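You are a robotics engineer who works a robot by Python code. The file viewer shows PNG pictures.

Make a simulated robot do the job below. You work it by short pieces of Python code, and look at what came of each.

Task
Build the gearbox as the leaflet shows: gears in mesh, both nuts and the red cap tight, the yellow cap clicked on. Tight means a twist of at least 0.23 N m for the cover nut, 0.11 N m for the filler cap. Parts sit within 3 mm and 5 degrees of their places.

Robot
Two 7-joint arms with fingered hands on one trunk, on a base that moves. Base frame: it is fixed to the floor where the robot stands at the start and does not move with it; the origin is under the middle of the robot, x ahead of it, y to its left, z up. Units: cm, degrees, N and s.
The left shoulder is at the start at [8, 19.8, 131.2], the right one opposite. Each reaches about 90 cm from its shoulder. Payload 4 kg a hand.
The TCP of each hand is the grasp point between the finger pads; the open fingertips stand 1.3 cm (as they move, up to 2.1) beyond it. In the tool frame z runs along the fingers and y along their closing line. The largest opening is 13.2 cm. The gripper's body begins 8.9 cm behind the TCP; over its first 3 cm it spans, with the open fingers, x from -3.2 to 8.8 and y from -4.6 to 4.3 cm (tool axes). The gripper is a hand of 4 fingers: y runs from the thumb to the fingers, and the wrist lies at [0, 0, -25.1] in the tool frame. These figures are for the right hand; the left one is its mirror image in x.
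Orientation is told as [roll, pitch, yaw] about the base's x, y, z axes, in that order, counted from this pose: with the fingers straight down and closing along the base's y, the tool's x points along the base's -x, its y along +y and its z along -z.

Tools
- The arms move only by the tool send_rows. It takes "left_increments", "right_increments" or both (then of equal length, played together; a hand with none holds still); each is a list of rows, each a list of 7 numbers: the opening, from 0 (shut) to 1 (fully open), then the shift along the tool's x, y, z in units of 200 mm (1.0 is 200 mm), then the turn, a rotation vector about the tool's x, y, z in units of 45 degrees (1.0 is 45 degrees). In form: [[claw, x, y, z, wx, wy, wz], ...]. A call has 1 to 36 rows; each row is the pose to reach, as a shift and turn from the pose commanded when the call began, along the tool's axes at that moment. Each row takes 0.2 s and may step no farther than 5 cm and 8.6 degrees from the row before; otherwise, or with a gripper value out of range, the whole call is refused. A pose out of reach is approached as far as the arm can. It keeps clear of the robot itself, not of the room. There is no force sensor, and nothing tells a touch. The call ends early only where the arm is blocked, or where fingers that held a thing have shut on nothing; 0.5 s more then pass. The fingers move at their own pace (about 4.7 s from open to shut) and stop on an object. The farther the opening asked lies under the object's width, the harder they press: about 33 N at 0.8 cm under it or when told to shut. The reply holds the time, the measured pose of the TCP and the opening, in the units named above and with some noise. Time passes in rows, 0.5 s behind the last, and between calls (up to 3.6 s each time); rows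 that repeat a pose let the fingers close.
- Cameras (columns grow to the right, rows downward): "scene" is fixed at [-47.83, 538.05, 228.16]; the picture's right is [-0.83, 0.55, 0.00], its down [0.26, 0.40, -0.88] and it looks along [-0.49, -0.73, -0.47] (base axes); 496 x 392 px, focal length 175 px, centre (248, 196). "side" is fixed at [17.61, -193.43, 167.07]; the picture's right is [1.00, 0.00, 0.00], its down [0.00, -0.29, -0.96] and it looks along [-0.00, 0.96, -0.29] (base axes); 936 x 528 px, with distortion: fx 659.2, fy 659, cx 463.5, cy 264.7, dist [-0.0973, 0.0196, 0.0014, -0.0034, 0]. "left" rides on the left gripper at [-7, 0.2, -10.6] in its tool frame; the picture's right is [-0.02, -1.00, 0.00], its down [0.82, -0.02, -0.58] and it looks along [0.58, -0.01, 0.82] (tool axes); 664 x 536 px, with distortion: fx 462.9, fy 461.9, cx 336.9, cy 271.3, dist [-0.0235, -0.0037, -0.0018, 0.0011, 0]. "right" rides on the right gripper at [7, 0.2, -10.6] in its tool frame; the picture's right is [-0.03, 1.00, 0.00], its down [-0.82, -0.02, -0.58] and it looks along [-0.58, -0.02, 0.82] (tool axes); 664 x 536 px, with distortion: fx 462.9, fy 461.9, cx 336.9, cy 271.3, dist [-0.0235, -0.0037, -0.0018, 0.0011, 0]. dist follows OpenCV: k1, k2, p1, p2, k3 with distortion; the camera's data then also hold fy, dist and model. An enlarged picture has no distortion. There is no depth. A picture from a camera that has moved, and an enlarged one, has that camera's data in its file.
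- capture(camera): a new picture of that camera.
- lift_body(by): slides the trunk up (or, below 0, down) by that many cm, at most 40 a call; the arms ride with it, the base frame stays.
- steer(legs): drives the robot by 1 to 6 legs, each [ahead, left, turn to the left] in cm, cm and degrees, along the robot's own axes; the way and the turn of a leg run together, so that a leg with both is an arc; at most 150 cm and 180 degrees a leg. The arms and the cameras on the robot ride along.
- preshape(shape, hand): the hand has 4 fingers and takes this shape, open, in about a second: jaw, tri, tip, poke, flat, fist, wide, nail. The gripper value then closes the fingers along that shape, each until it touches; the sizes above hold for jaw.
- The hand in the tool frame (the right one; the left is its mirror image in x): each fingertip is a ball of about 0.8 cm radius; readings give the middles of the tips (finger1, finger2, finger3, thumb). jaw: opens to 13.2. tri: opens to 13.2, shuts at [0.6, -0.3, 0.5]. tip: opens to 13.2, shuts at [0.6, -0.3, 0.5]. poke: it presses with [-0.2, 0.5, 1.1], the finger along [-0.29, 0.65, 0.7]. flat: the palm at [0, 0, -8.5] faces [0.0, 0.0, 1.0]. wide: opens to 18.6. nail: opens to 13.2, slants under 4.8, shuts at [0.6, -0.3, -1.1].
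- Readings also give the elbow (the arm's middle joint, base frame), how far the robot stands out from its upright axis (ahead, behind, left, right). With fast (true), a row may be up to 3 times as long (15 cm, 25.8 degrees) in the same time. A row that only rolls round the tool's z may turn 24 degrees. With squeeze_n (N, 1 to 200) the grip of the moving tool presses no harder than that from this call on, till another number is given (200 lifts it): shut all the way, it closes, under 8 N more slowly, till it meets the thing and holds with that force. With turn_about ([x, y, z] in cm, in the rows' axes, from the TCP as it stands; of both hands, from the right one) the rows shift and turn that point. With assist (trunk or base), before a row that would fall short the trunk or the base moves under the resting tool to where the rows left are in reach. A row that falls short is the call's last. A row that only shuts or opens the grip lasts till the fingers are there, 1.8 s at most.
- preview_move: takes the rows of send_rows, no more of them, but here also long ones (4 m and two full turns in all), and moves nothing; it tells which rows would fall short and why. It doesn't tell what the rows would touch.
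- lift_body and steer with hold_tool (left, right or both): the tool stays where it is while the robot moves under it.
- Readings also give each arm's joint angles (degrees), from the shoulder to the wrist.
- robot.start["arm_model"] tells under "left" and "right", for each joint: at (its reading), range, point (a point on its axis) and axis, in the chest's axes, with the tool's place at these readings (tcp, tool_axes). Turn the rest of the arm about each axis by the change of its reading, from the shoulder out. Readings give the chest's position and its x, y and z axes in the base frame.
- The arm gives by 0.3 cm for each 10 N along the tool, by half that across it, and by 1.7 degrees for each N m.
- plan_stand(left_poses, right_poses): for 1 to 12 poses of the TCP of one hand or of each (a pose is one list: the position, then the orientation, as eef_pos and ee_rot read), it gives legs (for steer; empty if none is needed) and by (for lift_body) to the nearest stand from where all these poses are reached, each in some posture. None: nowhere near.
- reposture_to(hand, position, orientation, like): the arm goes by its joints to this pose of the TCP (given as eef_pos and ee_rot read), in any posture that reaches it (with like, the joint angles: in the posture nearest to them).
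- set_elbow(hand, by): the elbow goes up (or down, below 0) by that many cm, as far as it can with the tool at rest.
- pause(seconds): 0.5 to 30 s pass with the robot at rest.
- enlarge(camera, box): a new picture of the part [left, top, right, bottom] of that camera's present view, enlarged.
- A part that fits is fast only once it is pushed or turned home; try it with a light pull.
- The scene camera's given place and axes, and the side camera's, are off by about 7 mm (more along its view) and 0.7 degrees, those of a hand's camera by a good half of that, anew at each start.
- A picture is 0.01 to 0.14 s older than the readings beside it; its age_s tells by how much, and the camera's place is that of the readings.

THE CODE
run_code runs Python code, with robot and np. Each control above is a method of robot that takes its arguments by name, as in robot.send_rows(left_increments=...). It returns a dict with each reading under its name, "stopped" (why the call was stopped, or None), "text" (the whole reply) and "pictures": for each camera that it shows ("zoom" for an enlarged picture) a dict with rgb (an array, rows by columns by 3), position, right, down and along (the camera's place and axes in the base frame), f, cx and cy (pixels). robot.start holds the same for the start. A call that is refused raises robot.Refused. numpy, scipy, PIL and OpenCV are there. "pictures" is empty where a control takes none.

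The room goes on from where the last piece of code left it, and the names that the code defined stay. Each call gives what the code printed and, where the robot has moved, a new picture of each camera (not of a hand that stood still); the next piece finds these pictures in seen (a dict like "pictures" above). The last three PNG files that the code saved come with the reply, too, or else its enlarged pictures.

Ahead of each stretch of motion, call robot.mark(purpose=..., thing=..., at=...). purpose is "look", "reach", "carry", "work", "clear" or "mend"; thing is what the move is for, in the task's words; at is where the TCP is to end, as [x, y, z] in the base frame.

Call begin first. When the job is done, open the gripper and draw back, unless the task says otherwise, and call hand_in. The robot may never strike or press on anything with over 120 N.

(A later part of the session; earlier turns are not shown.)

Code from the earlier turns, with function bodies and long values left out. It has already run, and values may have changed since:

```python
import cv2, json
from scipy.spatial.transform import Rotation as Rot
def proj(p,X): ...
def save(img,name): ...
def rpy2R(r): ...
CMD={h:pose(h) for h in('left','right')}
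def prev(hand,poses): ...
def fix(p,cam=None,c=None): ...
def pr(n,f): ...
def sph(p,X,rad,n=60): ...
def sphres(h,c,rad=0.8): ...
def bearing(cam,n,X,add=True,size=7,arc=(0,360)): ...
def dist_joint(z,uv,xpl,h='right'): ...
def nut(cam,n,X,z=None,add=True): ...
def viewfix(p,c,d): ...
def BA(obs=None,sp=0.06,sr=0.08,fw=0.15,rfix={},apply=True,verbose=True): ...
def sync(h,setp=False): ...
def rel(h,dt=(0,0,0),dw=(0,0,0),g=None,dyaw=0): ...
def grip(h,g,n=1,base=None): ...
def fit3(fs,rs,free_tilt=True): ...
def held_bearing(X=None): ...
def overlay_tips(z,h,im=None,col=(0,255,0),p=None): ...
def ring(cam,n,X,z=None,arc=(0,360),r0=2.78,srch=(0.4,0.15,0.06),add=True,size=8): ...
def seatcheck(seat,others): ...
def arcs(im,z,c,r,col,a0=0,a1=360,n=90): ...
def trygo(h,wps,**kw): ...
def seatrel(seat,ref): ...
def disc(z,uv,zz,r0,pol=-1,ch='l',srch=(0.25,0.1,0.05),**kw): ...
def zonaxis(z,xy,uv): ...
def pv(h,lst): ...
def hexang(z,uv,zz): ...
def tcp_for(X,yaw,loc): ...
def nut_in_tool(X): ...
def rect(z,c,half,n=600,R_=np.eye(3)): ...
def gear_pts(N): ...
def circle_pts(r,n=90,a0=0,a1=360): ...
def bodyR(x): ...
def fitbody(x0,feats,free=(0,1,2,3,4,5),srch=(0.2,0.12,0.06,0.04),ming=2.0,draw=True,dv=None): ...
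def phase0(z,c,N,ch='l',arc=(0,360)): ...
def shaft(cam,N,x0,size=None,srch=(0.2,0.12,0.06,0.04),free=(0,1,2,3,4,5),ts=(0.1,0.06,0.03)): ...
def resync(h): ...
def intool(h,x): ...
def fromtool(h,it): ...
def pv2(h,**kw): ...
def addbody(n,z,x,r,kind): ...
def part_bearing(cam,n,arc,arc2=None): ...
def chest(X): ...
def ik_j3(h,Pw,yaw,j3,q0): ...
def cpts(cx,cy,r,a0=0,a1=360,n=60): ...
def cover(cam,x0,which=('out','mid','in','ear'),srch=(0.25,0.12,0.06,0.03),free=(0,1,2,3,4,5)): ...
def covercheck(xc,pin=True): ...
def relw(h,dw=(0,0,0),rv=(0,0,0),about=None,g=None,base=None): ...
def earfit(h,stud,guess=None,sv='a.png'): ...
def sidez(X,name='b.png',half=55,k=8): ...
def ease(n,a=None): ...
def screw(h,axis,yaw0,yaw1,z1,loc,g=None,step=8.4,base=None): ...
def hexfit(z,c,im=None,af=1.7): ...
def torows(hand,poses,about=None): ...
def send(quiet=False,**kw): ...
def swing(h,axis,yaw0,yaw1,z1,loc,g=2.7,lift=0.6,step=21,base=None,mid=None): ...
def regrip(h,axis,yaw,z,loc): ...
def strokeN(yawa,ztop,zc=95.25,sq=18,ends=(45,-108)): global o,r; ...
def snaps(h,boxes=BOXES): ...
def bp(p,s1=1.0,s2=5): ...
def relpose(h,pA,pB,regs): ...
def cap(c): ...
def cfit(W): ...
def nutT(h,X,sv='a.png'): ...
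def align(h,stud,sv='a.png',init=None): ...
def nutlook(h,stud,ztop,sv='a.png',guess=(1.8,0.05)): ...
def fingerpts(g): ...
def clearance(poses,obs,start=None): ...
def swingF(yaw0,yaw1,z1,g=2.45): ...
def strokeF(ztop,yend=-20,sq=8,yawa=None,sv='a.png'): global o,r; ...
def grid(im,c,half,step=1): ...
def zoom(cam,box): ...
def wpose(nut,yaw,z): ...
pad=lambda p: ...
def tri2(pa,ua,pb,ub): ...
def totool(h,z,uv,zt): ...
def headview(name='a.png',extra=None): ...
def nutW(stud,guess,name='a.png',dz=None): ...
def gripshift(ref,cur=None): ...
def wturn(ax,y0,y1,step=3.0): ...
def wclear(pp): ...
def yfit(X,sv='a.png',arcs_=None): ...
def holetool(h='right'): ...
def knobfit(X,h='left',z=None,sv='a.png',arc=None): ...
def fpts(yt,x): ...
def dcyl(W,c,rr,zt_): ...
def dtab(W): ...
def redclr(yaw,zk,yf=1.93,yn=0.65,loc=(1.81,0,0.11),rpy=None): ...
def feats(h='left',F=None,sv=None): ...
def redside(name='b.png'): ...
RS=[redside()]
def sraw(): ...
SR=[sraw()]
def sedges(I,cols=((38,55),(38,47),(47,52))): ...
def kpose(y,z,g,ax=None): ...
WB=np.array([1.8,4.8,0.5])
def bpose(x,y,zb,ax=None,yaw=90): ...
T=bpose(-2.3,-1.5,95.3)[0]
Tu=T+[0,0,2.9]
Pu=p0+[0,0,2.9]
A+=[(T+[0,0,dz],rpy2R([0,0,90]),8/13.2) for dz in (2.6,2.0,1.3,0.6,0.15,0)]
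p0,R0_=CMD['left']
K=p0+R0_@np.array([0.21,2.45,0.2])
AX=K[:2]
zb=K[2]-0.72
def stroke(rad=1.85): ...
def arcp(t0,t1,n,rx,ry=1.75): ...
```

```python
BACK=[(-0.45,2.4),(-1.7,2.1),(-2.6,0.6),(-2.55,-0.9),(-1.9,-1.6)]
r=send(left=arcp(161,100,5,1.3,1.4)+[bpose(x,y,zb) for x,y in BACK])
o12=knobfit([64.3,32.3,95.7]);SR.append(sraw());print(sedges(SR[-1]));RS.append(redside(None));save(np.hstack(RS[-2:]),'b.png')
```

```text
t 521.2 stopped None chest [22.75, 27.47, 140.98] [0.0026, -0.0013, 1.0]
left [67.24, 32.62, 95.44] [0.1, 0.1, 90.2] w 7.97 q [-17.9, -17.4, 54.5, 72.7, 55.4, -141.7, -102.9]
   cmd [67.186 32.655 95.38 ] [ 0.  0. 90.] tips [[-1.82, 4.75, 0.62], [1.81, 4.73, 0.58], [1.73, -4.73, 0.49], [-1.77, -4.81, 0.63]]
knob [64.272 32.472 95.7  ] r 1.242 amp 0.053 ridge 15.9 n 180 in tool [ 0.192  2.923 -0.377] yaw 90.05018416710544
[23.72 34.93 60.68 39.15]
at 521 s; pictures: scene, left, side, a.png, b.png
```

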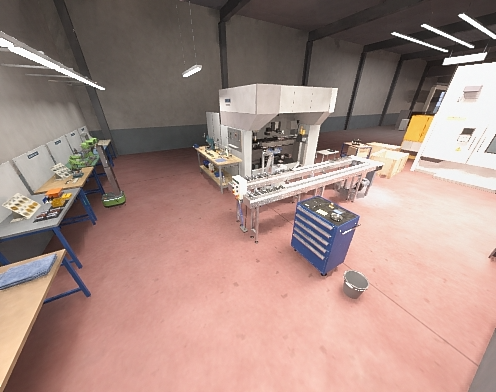

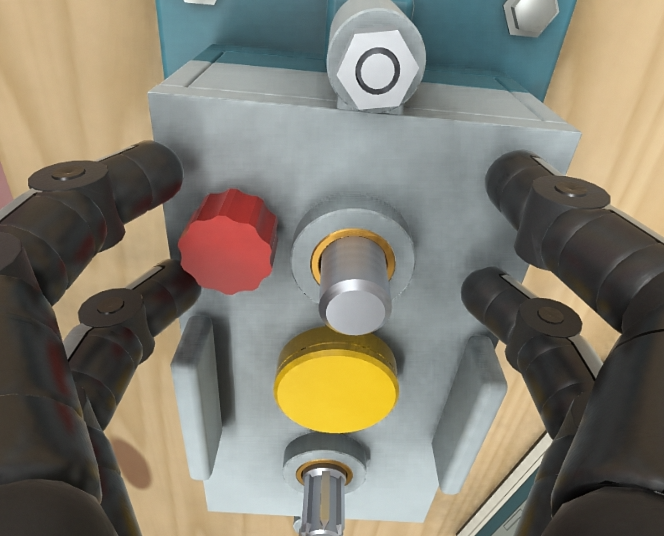

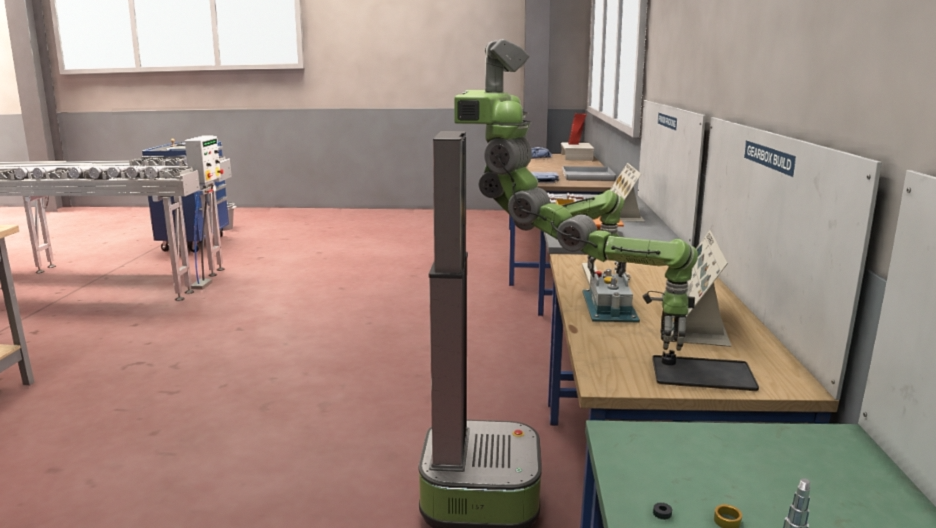

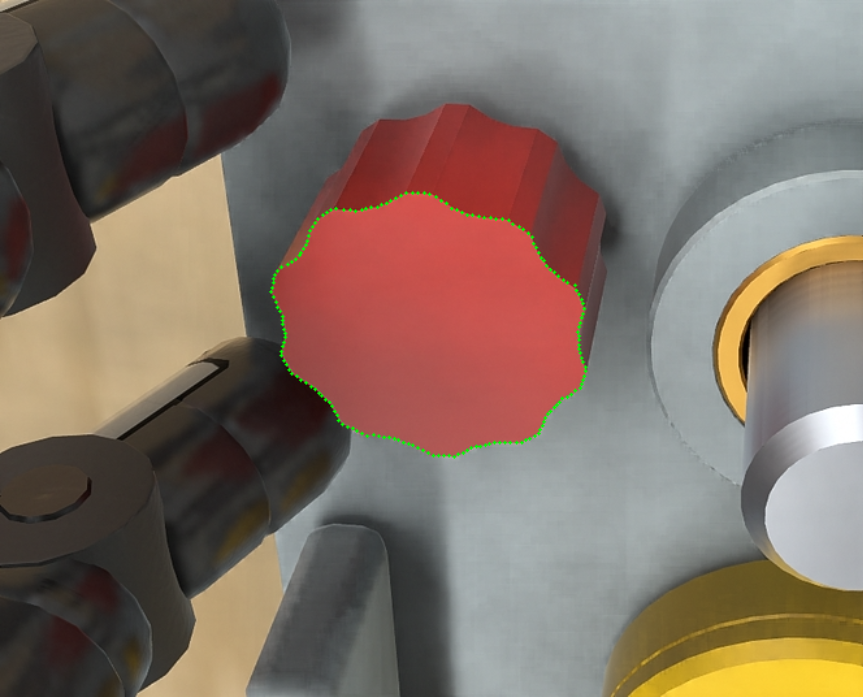

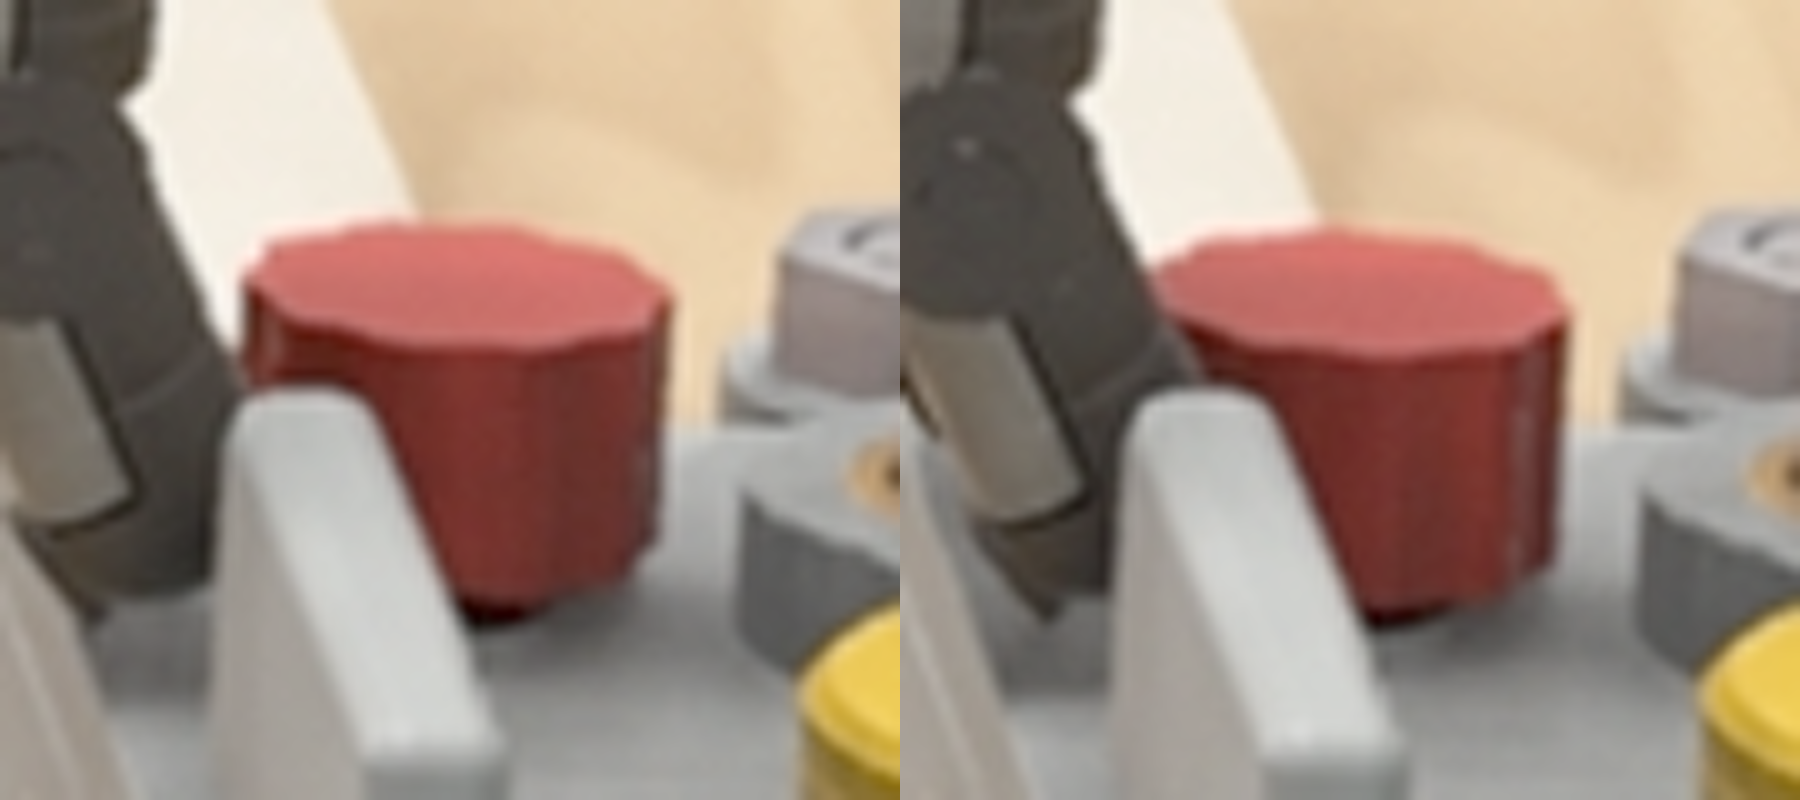

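```python
def stroke2(): return [bpose(-0.95,-1.68,zb)]+arcp(243,95,9,1.27,1.35)+[bpose(x,y,zb) for x,y in [(-0.3,2.4)]+BACK[1:]]
r=send(left=stroke2()*2)
o12=knobfit([64.3,32.3,95.55]);SR.append(sraw());print(sedges(SR[-1]));RS.append(redside(None));save(np.hstack(RS[-2:]),'b.png')
```

```text
t 527.6 stopped None chest [22.73, 27.49, 140.98] [0.0024, -0.0012, 1.0]
left [67.17, 32.73, 95.5] [0.1, 0.1, 90.2] w 7.95 q [-17.8, -18.4, 56.3, 71.6, 54.7, -140.8, -103.7]
   cmd [67.186 32.655 95.38 ] [ 0.  0. 90.] tips [[-1.82, 4.75, 0.62], [1.81, 4.73, 0.58], [1.73, -4.73, 0.49], [-1.77, -4.81, 0.63]]
knob [64.26  32.435 95.55 ] r 1.244 amp 0.052 ridge 6.6 n 179 in tool [ 0.329  2.907 -0.191] yaw 90.2199591971841
[25.25 36.73 61.64 39.14]
at 528 s; pictures: scene, side, a.png, b.png
```

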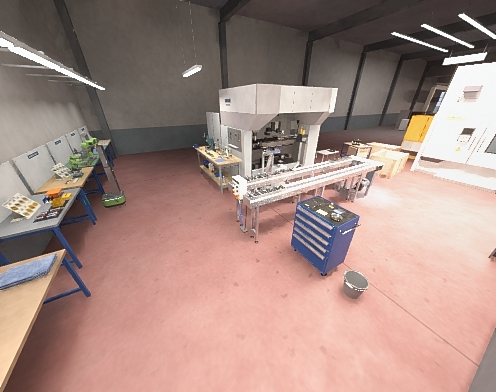

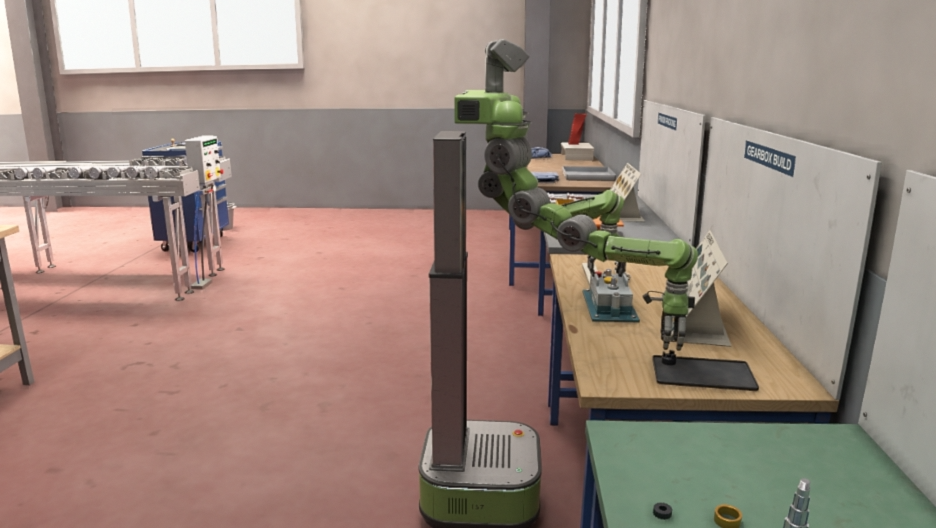

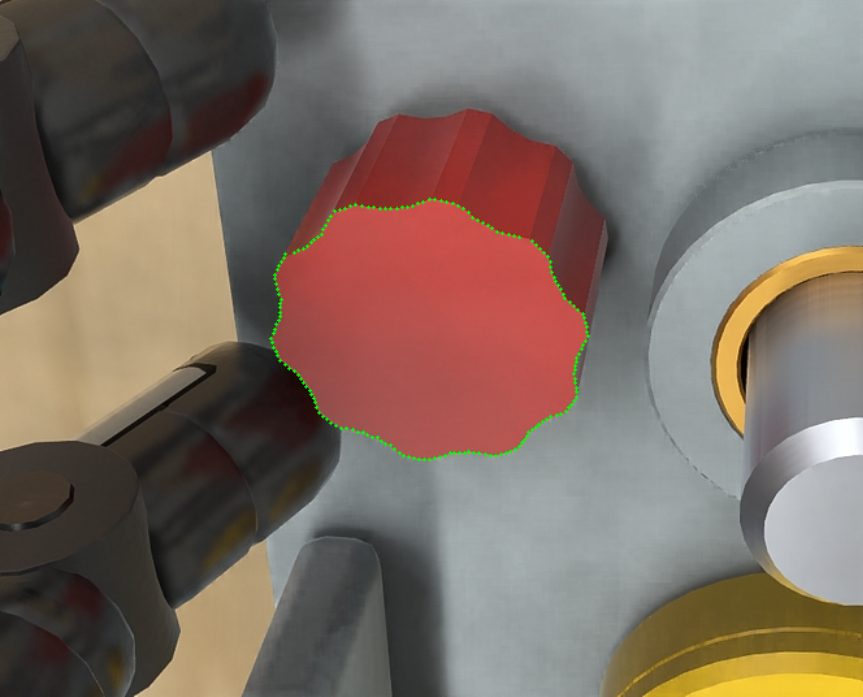

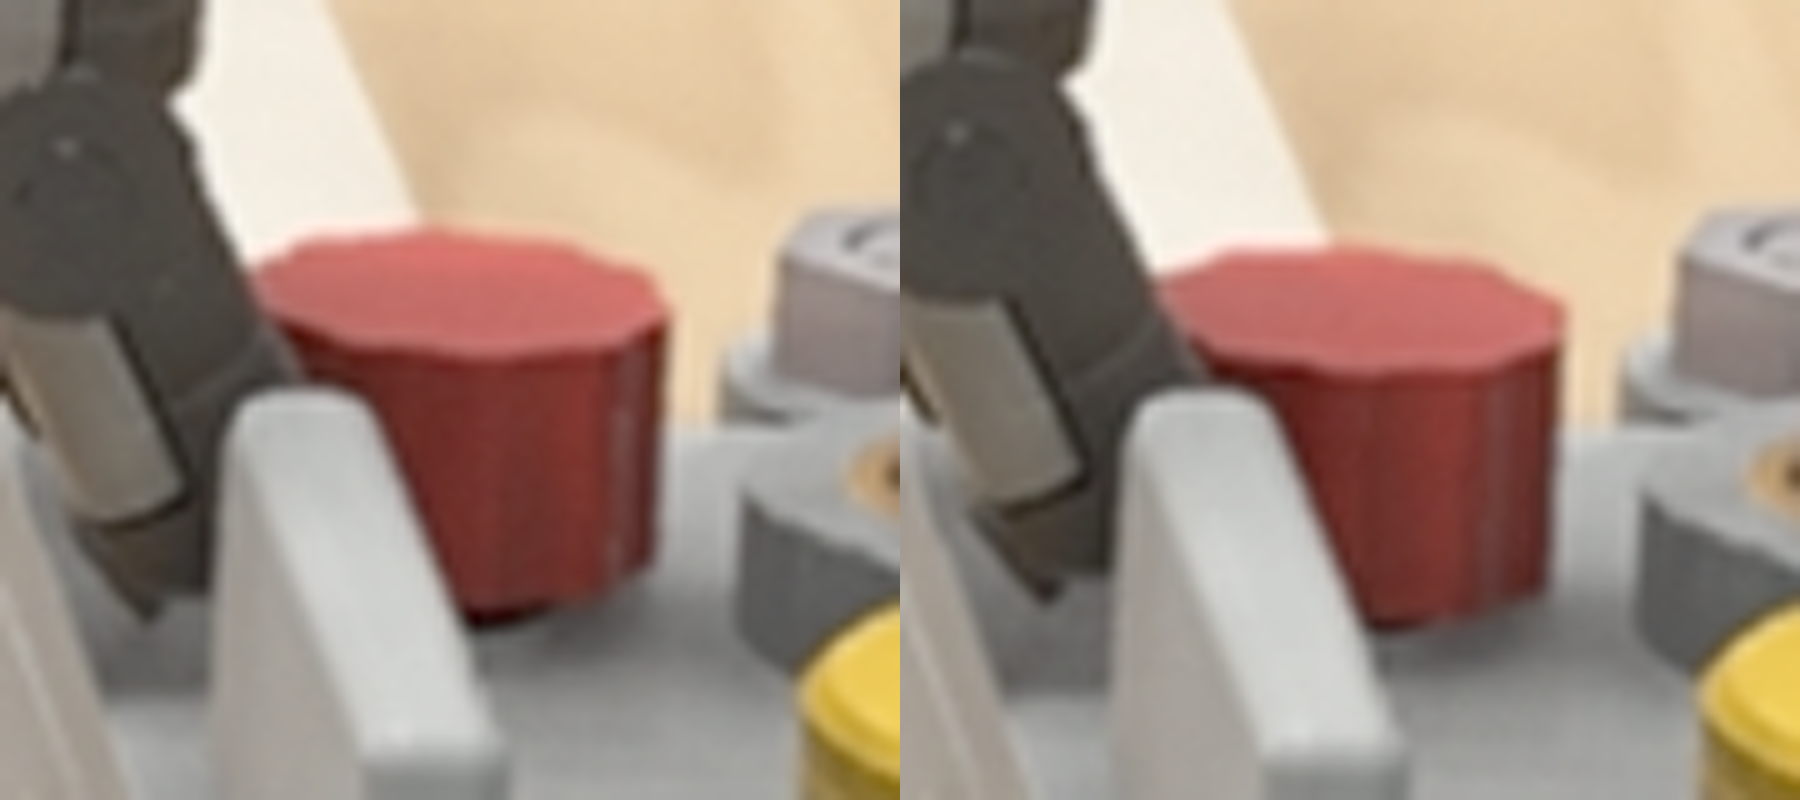

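```python
zb-=0.1
r=send(left=stroke2()*2)
o12=knobfit([64.3,32.3,95.42]);SR.append(sraw());print(sedges(SR[-1]));RS.append(redside(None));save(np.hstack(RS[-2:]),'b.png')
```

```text
t 534.1 stopped None chest [22.75, 27.47, 140.98] [0.0026, -0.0013, 1.0]
left [67.13, 32.55, 95.65] [0.1, 0.1, 90.2] w 7.94 q [-18.0, -19.0, 57.6, 70.3, 54.0, -139.8, -104.3]
   cmd [67.186 32.655 95.28 ] [ 0.  0. 90.] tips [[-1.82, 4.75, 0.62], [1.81, 4.73, 0.58], [1.73, -4.73, 0.49], [-1.77, -4.81, 0.63]]
knob [64.204 32.274 95.42 ] r 1.272 amp 0.053 ridge 19.9 n 180 in tool [0.383 2.936 0.095] yaw 90.30096138302
[27.07 38.47 61.89 39.13]
at 534 s; pictures: scene, side, a.png, b.png
```

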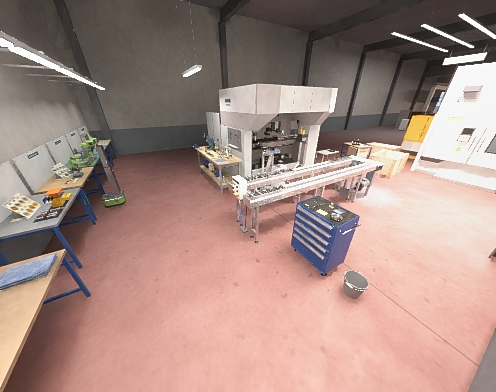

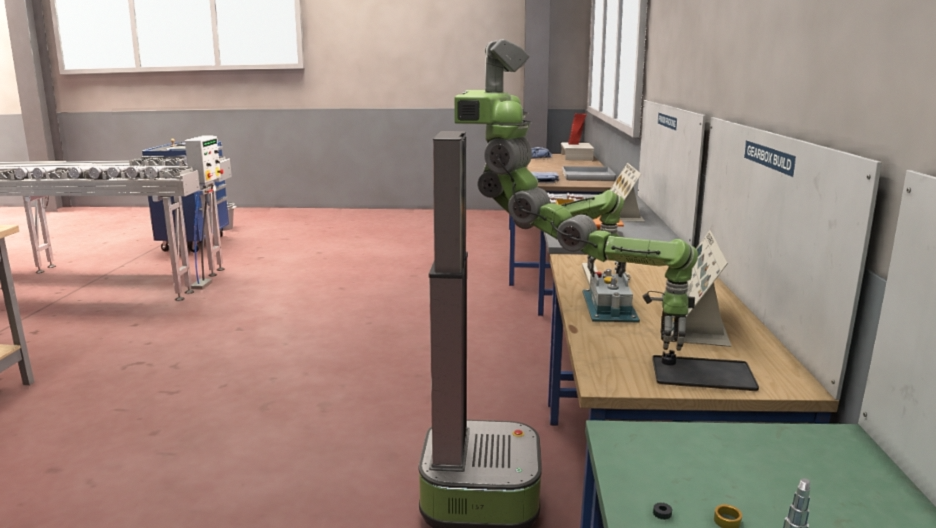

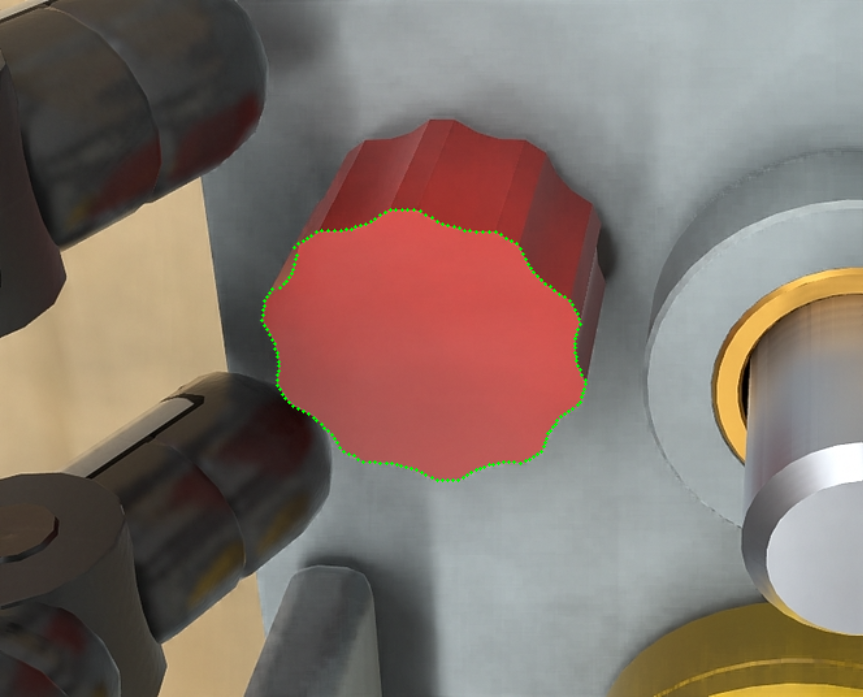

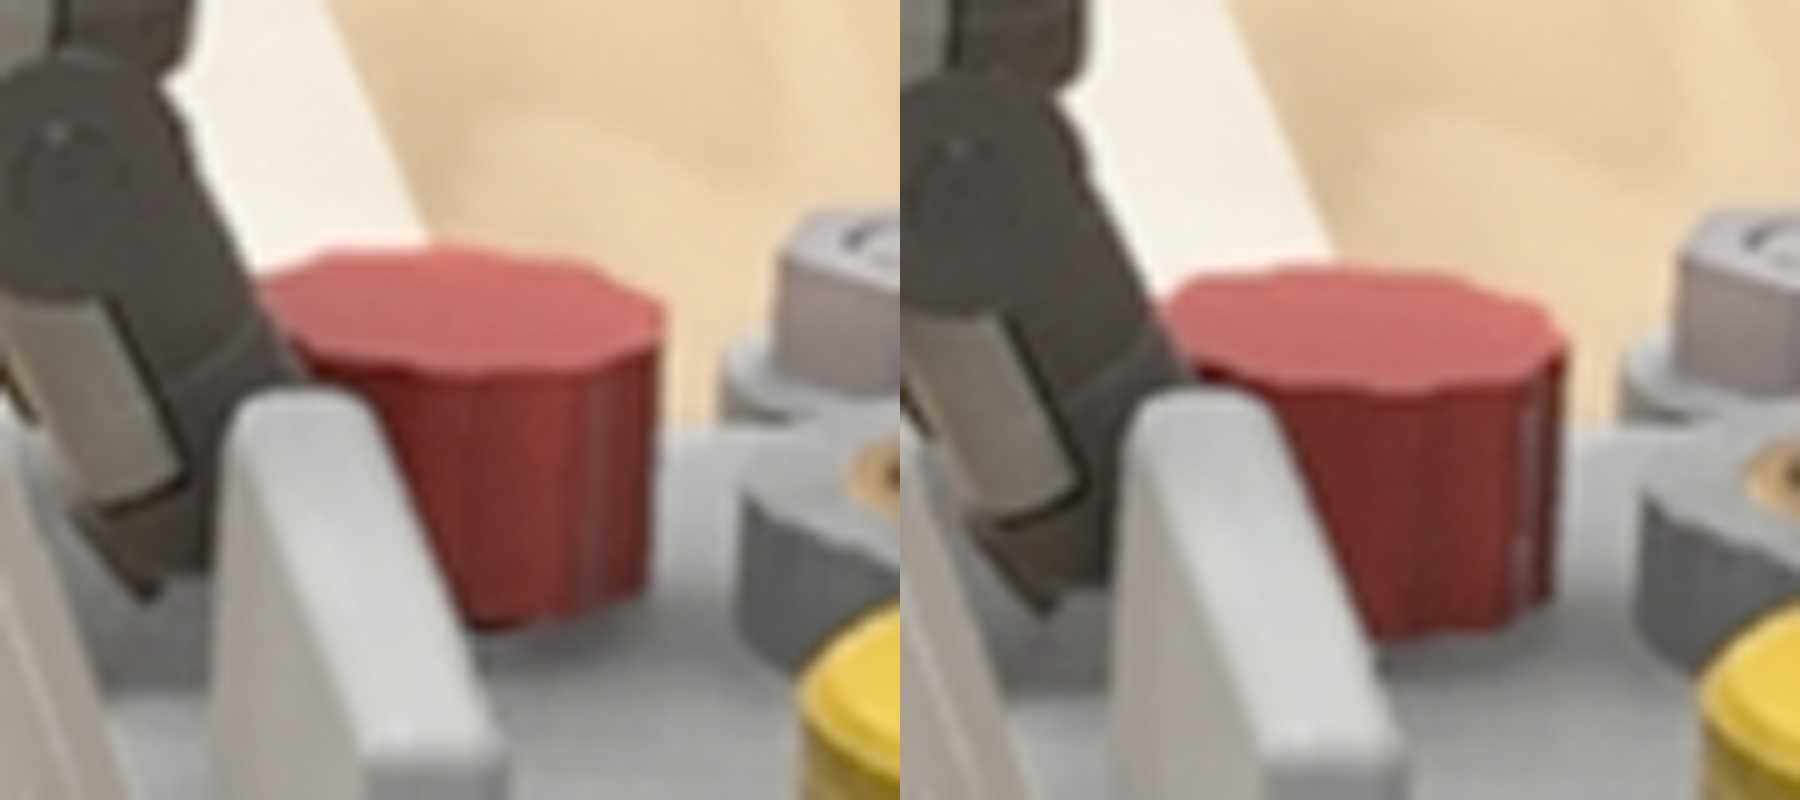

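```python
zb-=0.06
r=send(left=stroke2()*2)
o12=knobfit([64.3,32.3,95.35]);SR.append(sraw());print(sedges(SR[-1]));RS.append(redside(None));save(np.hstack(RS[-2:]),'b.png')
```

```text
t 540.5 stopped None chest [22.85, 27.35, 140.54] [0.0026, -0.0013, 1.0]
left [67.16, 32.59, 95.35] [0.1, 0.1, 90.2] w 7.95 q [-18.1, -19.5, 58.9, 69.8, 54.2, -140.2, -104.0]
   cmd [67.186 32.655 95.22 ] [ 0.  0. 90.] tips [[-1.82, 4.75, 0.62], [1.85, 4.74, 0.55], [1.73, -4.73, 0.49], [-1.77, -4.81, 0.63]]
knob [64.234 32.554 95.35 ] r 1.241 amp 0.051 ridge 36.0 n 180 in tool [ 0.189  2.855 -0.12 ] yaw 90.21700124627773
[28.7  40.67 62.51 39.44]
at 540 s; pictures: scene, side, a.png, b.png
```

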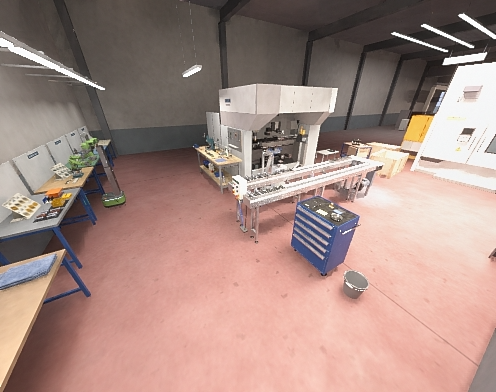

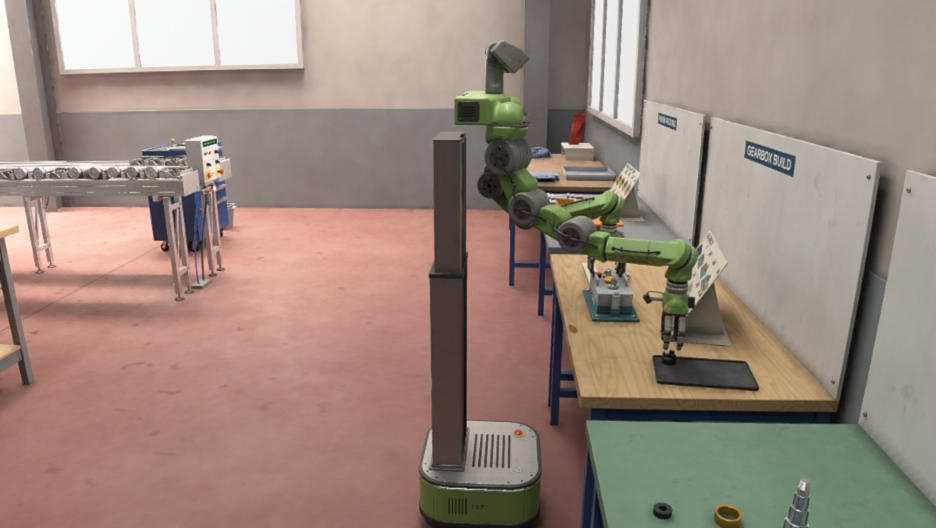

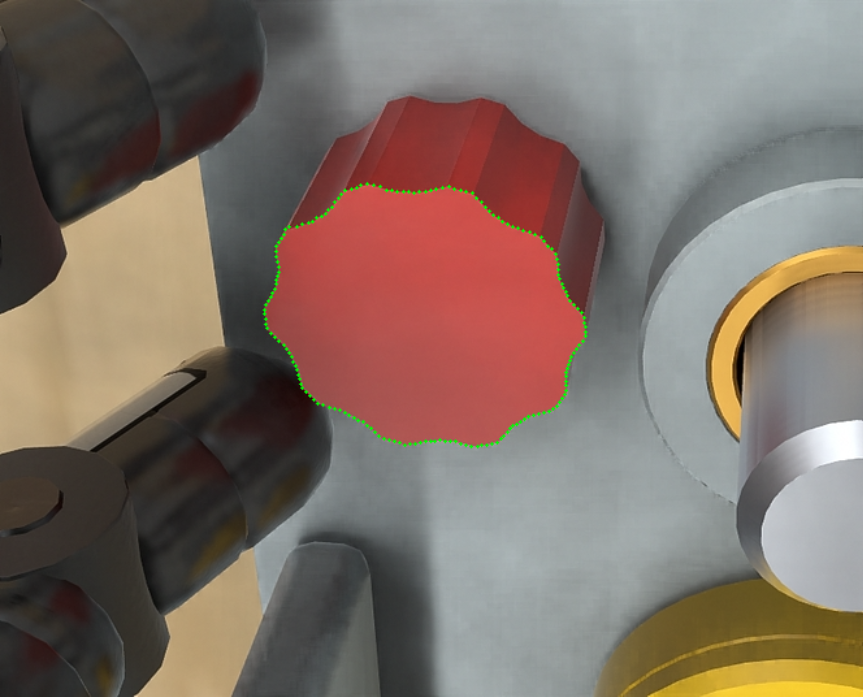

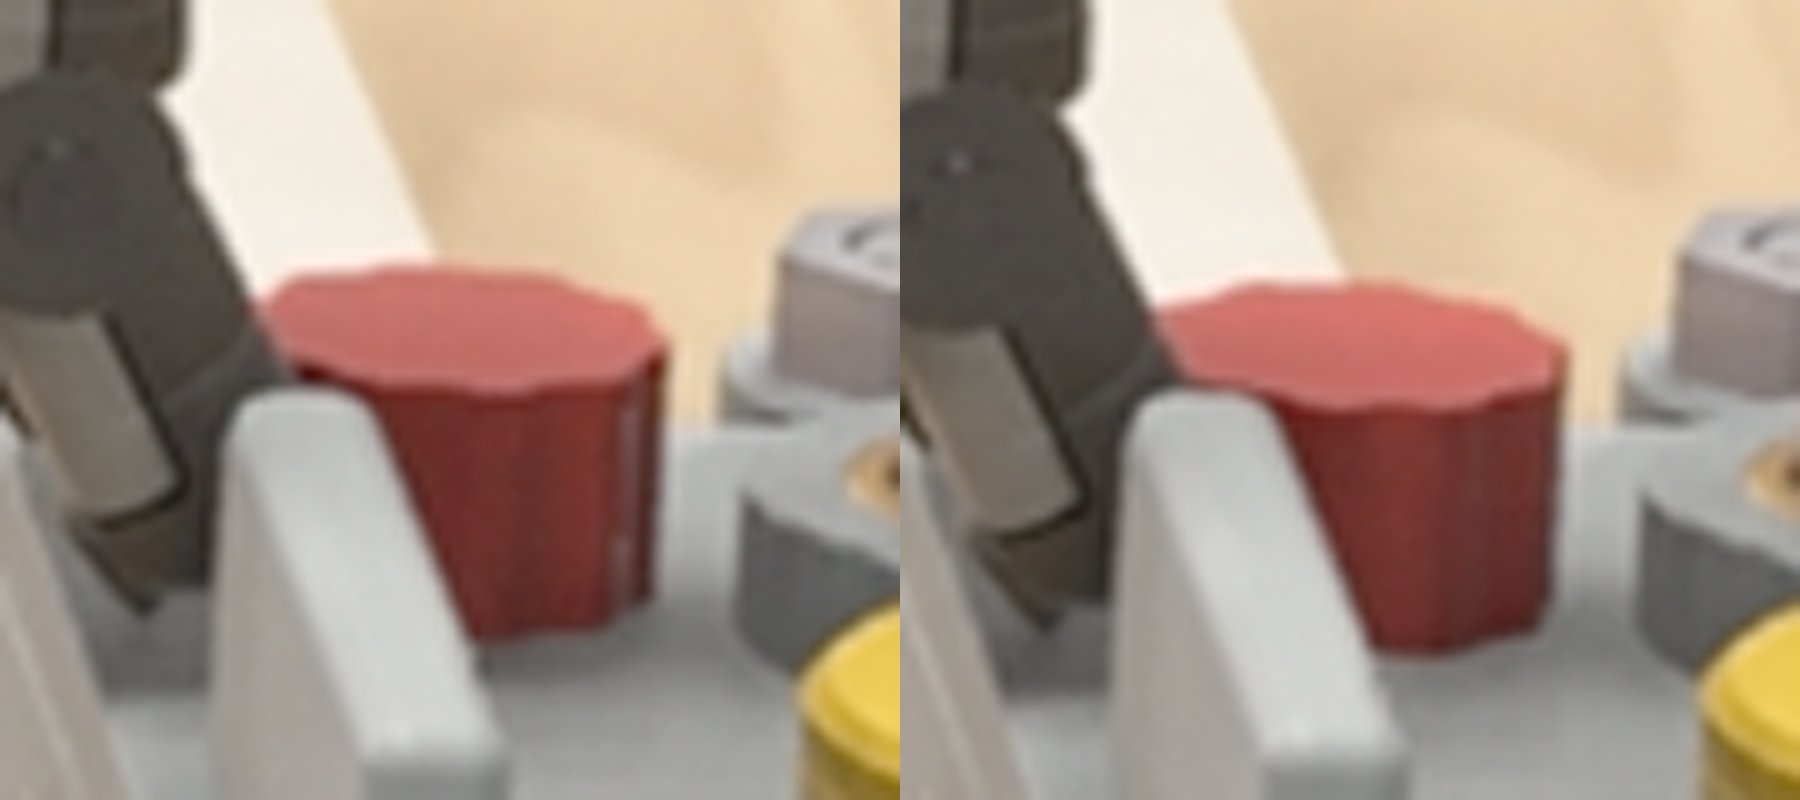

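```python
r=send(left=stroke2())
o12=knobfit([64.3,32.3,95.3]);SR.append(sraw());print(sedges(SR[-1]));RS.append(redside(None));save(np.hstack(RS[-2:]),'b.png')
```

```text
t 543.9 stopped None chest [22.86, 27.36, 140.54] [0.0027, -0.0013, 1.0]
left [67.24, 32.64, 95.55] [0.1, 0.1, 90.2] w 7.98 q [-18.0, -19.8, 59.7, 69.0, 54.0, -139.8, -104.3]
   cmd [67.186 32.655 95.22 ] [ 0.  0. 90.] tips [[-1.82, 4.75, 0.62], [1.79, 4.84, 0.44], [1.73, -4.73, 0.49], [-1.74, -4.77, 0.62]]
knob [64.167 32.328 95.3  ] r 1.254 amp 0.052 ridge 6.7 n 180 in tool [0.272 2.953 0.071] yaw 90.18891993144756
[28.98 40.71 61.47 39.4 ]
at 544 s; pictures: scene, side, a.png, b.png
```

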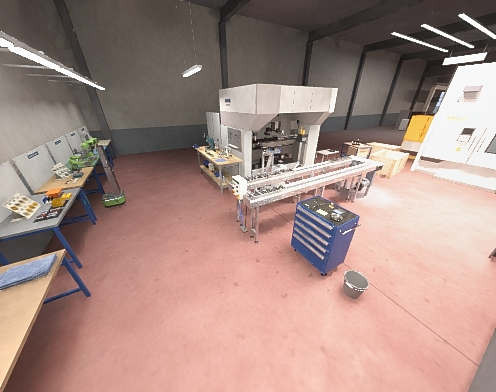

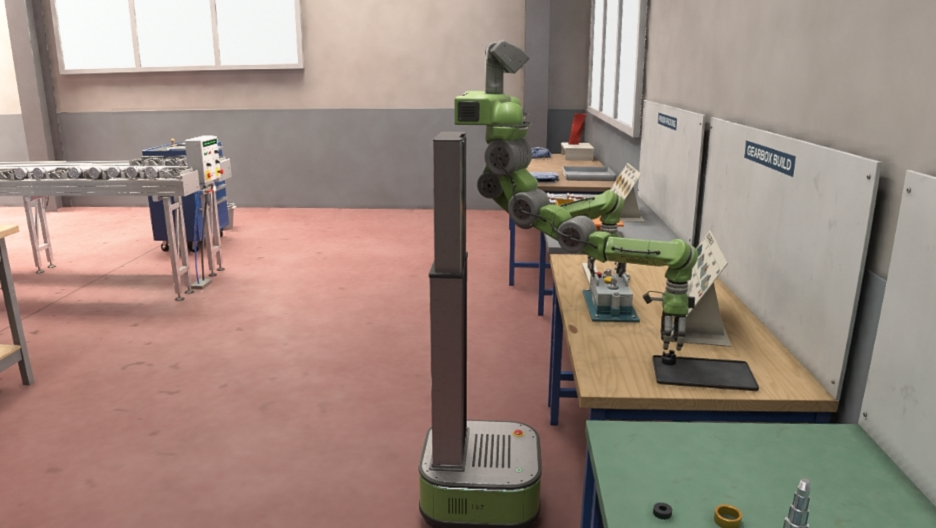

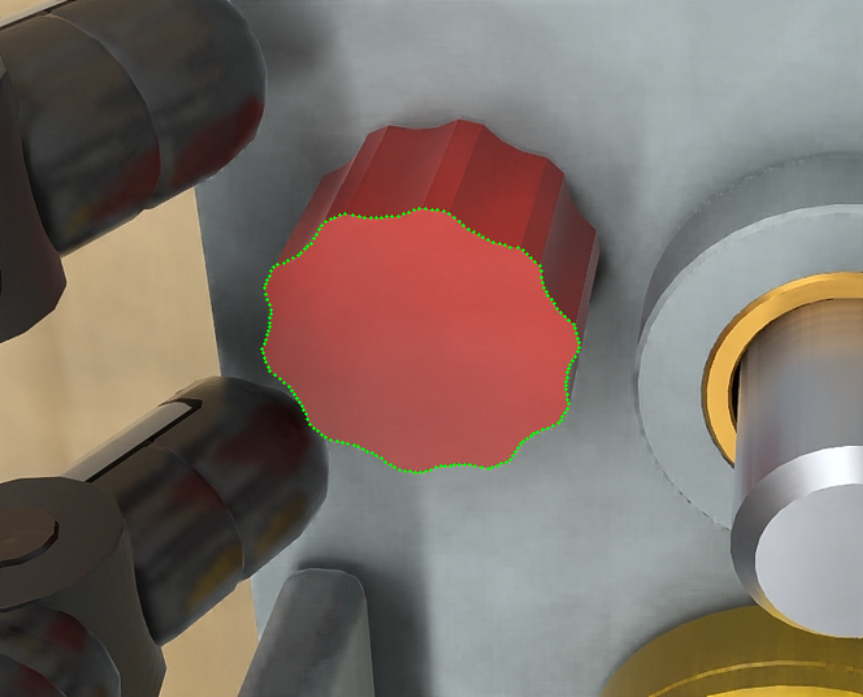

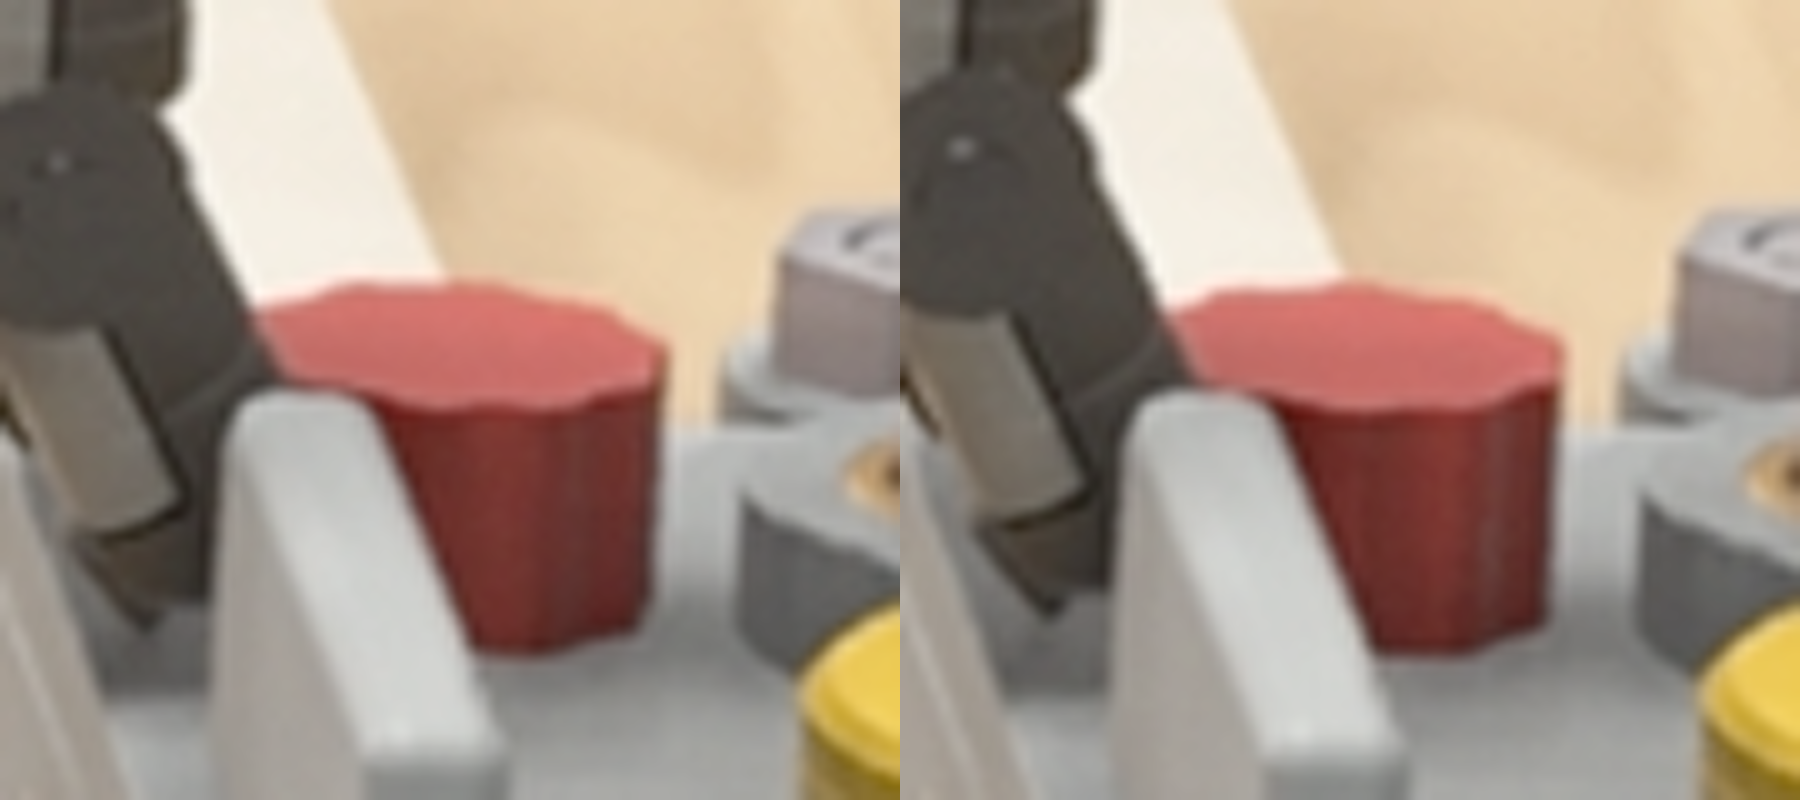

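```python
GBOX=[250,90,400,90+150*536/664]
def gpic():
    z=zoom('right',GBOX);z['cam']='right';return z
G0=gpic()
def lean():
    z=gpic();A=bp(G0).astype(np.float32);B=bp(z).astype(np.float32);(dx,dy),q=cv2.phaseCorrelate(A,B,cv2.createHanningWindow(A.shape[::-1],cv2.CV_32F))
    X=np.array([75.04,-21.99,87.3]);O=np.array([22.46,27.74,0]);f0=fix(G0);J=[]
    for w in ([0,1e-4,0],[-1e-4,0,0]): J.append(np.ravel(proj(f0,np.array([O+Rot.from_rotvec(w).inv().apply(X-O)])))-np.ravel(proj(f0,np.array([X]))))
    return np.round(np.linalg.solve(np.array(J).T,[dx,dy]),1)   # units of 1e-4 rad, toward +x, +y
print(lean())
def redclr2(yaw,zk,pitch,yf,yn):
    Rm=rpy2R([0,0,yaw])@Rot.from_rotvec([0,pitch,0],degrees=True).as_matrix();W=np.array([0,0,zk])+(np.vstack([fpts(yf,1.8),fpts(yn,-1.8)])-[1.8,0,0.5])@Rm.T
    return np.round(np.array([dcyl(W,[3.46,-0.8],0.95,96.9).min(),dcyl(W,[3.46,-0.8],1.83,94.73).min(),dtab(W[:32]).min(),dtab(W[32:]).min()])-0.78,2)
for yaw in range(216,104,-4): print(yaw,redclr2(yaw,95.0,0,1.85,0.65),redclr2(yaw,95.0,0,2.3,2.3),redclr2(yaw,95.0,-15,2.3,2.3))
```

```text
[ 0.  -0.5]
216 [ 0.6  -0.08  2.46 -0.73] [ 0.6  -0.19  2.46 -1.  ] [ 0.44 -0.19  2.46 -0.92]
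212 [ 0.78  0.03  2.29 -0.63] [ 0.78 -0.04  2.29 -1.09] [ 0.66 -0.04  2.3  -0.85]
208 [ 0.95  0.15  2.11 -0.51] [ 0.95  0.11  2.11 -1.15] [ 0.87  0.11  2.14 -0.85]
204 [ 1.11  0.28  1.91 -0.32] [ 1.11  0.27  1.91 -0.94] [ 1.06  0.27  1.98 -0.75]
200 [ 1.25  0.4   1.7  -0.05] [ 1.27  0.42  1.7  -0.74] [ 1.25  0.42  1.82 -0.6 ]
196 [1.38 0.53 1.48 0.23] [ 1.43  0.58  1.47 -0.46] [ 1.42  0.58  1.64 -0.35]
192 [1.51 0.65 1.25 0.51] [ 1.59  0.73  1.24 -0.16] [ 1.59  0.73  1.45 -0.14]
188 [1.63 0.78 1.02 0.8 ] [1.74 0.88 1.   0.15] [1.74 0.88 1.24 0.1 ]
184 [1.76 0.9  0.79 1.09] [1.89 1.03 0.74 0.44] [1.89 1.03 1.02 0.34]
180 [1.89 1.03 0.56 1.37] [2.04 1.18 0.49 0.72] [2.04 1.18 0.79 0.59]
176 [2.01 1.15 0.34 1.66] [2.19 1.32 0.24 1.  ] [2.19 1.32 0.56 0.84]
172 [2.13 1.27 0.14 1.93] [ 2.33  1.46 -0.01  1.28] [2.33 1.46 0.3  1.1 ]
168 [ 2.24  1.38 -0.02  2.21] [ 2.47  1.6  -0.26  1.57] [2.47 1.6  0.06 1.36]
164 [ 2.19  1.33 -0.13  2.48] [ 2.4   1.54 -0.45  1.86] [ 2.4   1.54 -0.18  1.64]
160 [ 2.07  1.21 -0.14  2.75] [ 2.26  1.4  -0.49  2.16] [ 2.26  1.4  -0.42  1.9 ]
156 [ 1.95  1.09 -0.07  3.01] [ 2.12  1.25 -0.43  2.45] [ 2.12  1.25 -0.55  2.18]
152 [1.82 0.97 0.01 3.28] [ 1.97  1.11 -0.36  2.75] [ 1.97  1.11 -0.51  2.45]
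148 [1.7  0.84 0.11 3.53] [ 1.82  0.96 -0.25  3.04] [ 1.82  0.96 -0.43  2.73]
144 [1.57 0.72 0.23 3.79] [ 1.66  0.81 -0.1   3.34] [ 1.66  0.81 -0.34  3.01]
140 [1.44 0.59 0.37 4.04] [1.51 0.65 0.12 3.63] [ 1.51  0.65 -0.2   3.28]
136 [1.31 0.46 0.55 4.28] [1.35 0.5  0.36 3.91] [1.34 0.5  0.   3.56]
132 [1.18 0.34 0.75 4.52] [1.19 0.34 0.62 4.19] [1.16 0.34 0.25 3.83]
128 [1.03 0.21 0.97 4.75] [1.03 0.19 0.88 4.47] [0.97 0.19 0.51 4.1 ]
124 [0.87 0.09 1.2  4.97] [0.87 0.04 1.14 4.74] [0.77 0.04 0.77 4.36]
120 [ 0.69 -0.02  1.43  5.19] [ 0.69 -0.11  1.4   5.  ] [ 0.56 -0.11  1.04  4.62]
116 [ 0.51 -0.14  1.66  5.39] [ 0.51 -0.25  1.65  5.25] [ 0.34 -0.25  1.31  4.87]
112 [ 0.31 -0.24  1.89  5.59] [ 0.31 -0.38  1.89  5.49] [ 0.11 -0.38  1.58  5.12]
108 [ 0.1  -0.33  2.11  5.79] [ 0.1  -0.47  2.11  5.71] [-0.13 -0.47  1.84  5.36]
at 544 s; pictures: 1652_zoom.png, 1653_zoom.png
```

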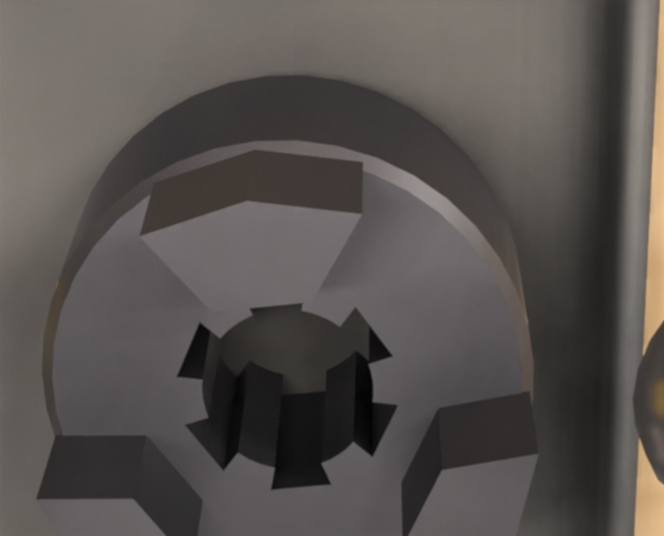

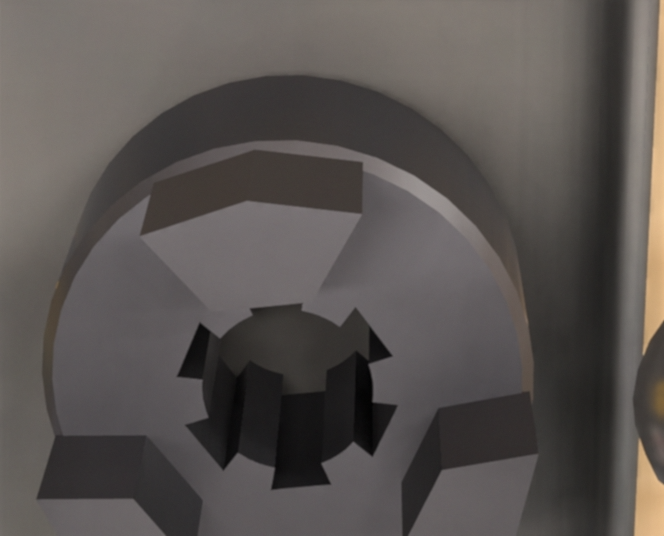

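```python
zb-=0.05
r=send(left=[bpose(x,y,zb) for x,y in [(-2.45,-0.8),(-2.3,0.2),(-1.6,0.25),(-1.1,0.25),(-0.7,0.3),(-0.62,0.55),(-0.55,0.8)]],squeeze_n=60)
o13=knobfit([64.3,32.3,95.3]);print('lean',lean(),lean());save(cv2.resize(o13[4]['rgb'],None,fx=1.2,fy=1.2),'a.png')
```

```text
t 545.7 stopped None chest [22.65, 27.43, 140.57] [0.0011, -0.0012, 1.0]
left [68.19, 35.01, 95.35] [0.4, 0.1, 89.9] w 8.34 q [-13.8, -18.5, 58.6, 68.6, 54.1, -139.9, -108.7]
   cmd [68.536 35.055 95.17 ] [ 0.  0. 90.] tips [[-1.82, 4.75, 0.62], [1.79, 5.52, 0.56], [1.73, -4.73, 0.49], [-1.74, -4.77, 0.62]]
knob [64.343 32.324 95.3  ] r 1.253 amp 0.053 ridge 6.9 n 135 in tool [ 2.78   4.002 -0.022] yaw 90.05944514753249
lean [-18.4   3.6] [-18.5   3.6]
at 546 s; pictures: scene, left, side, a.png
```

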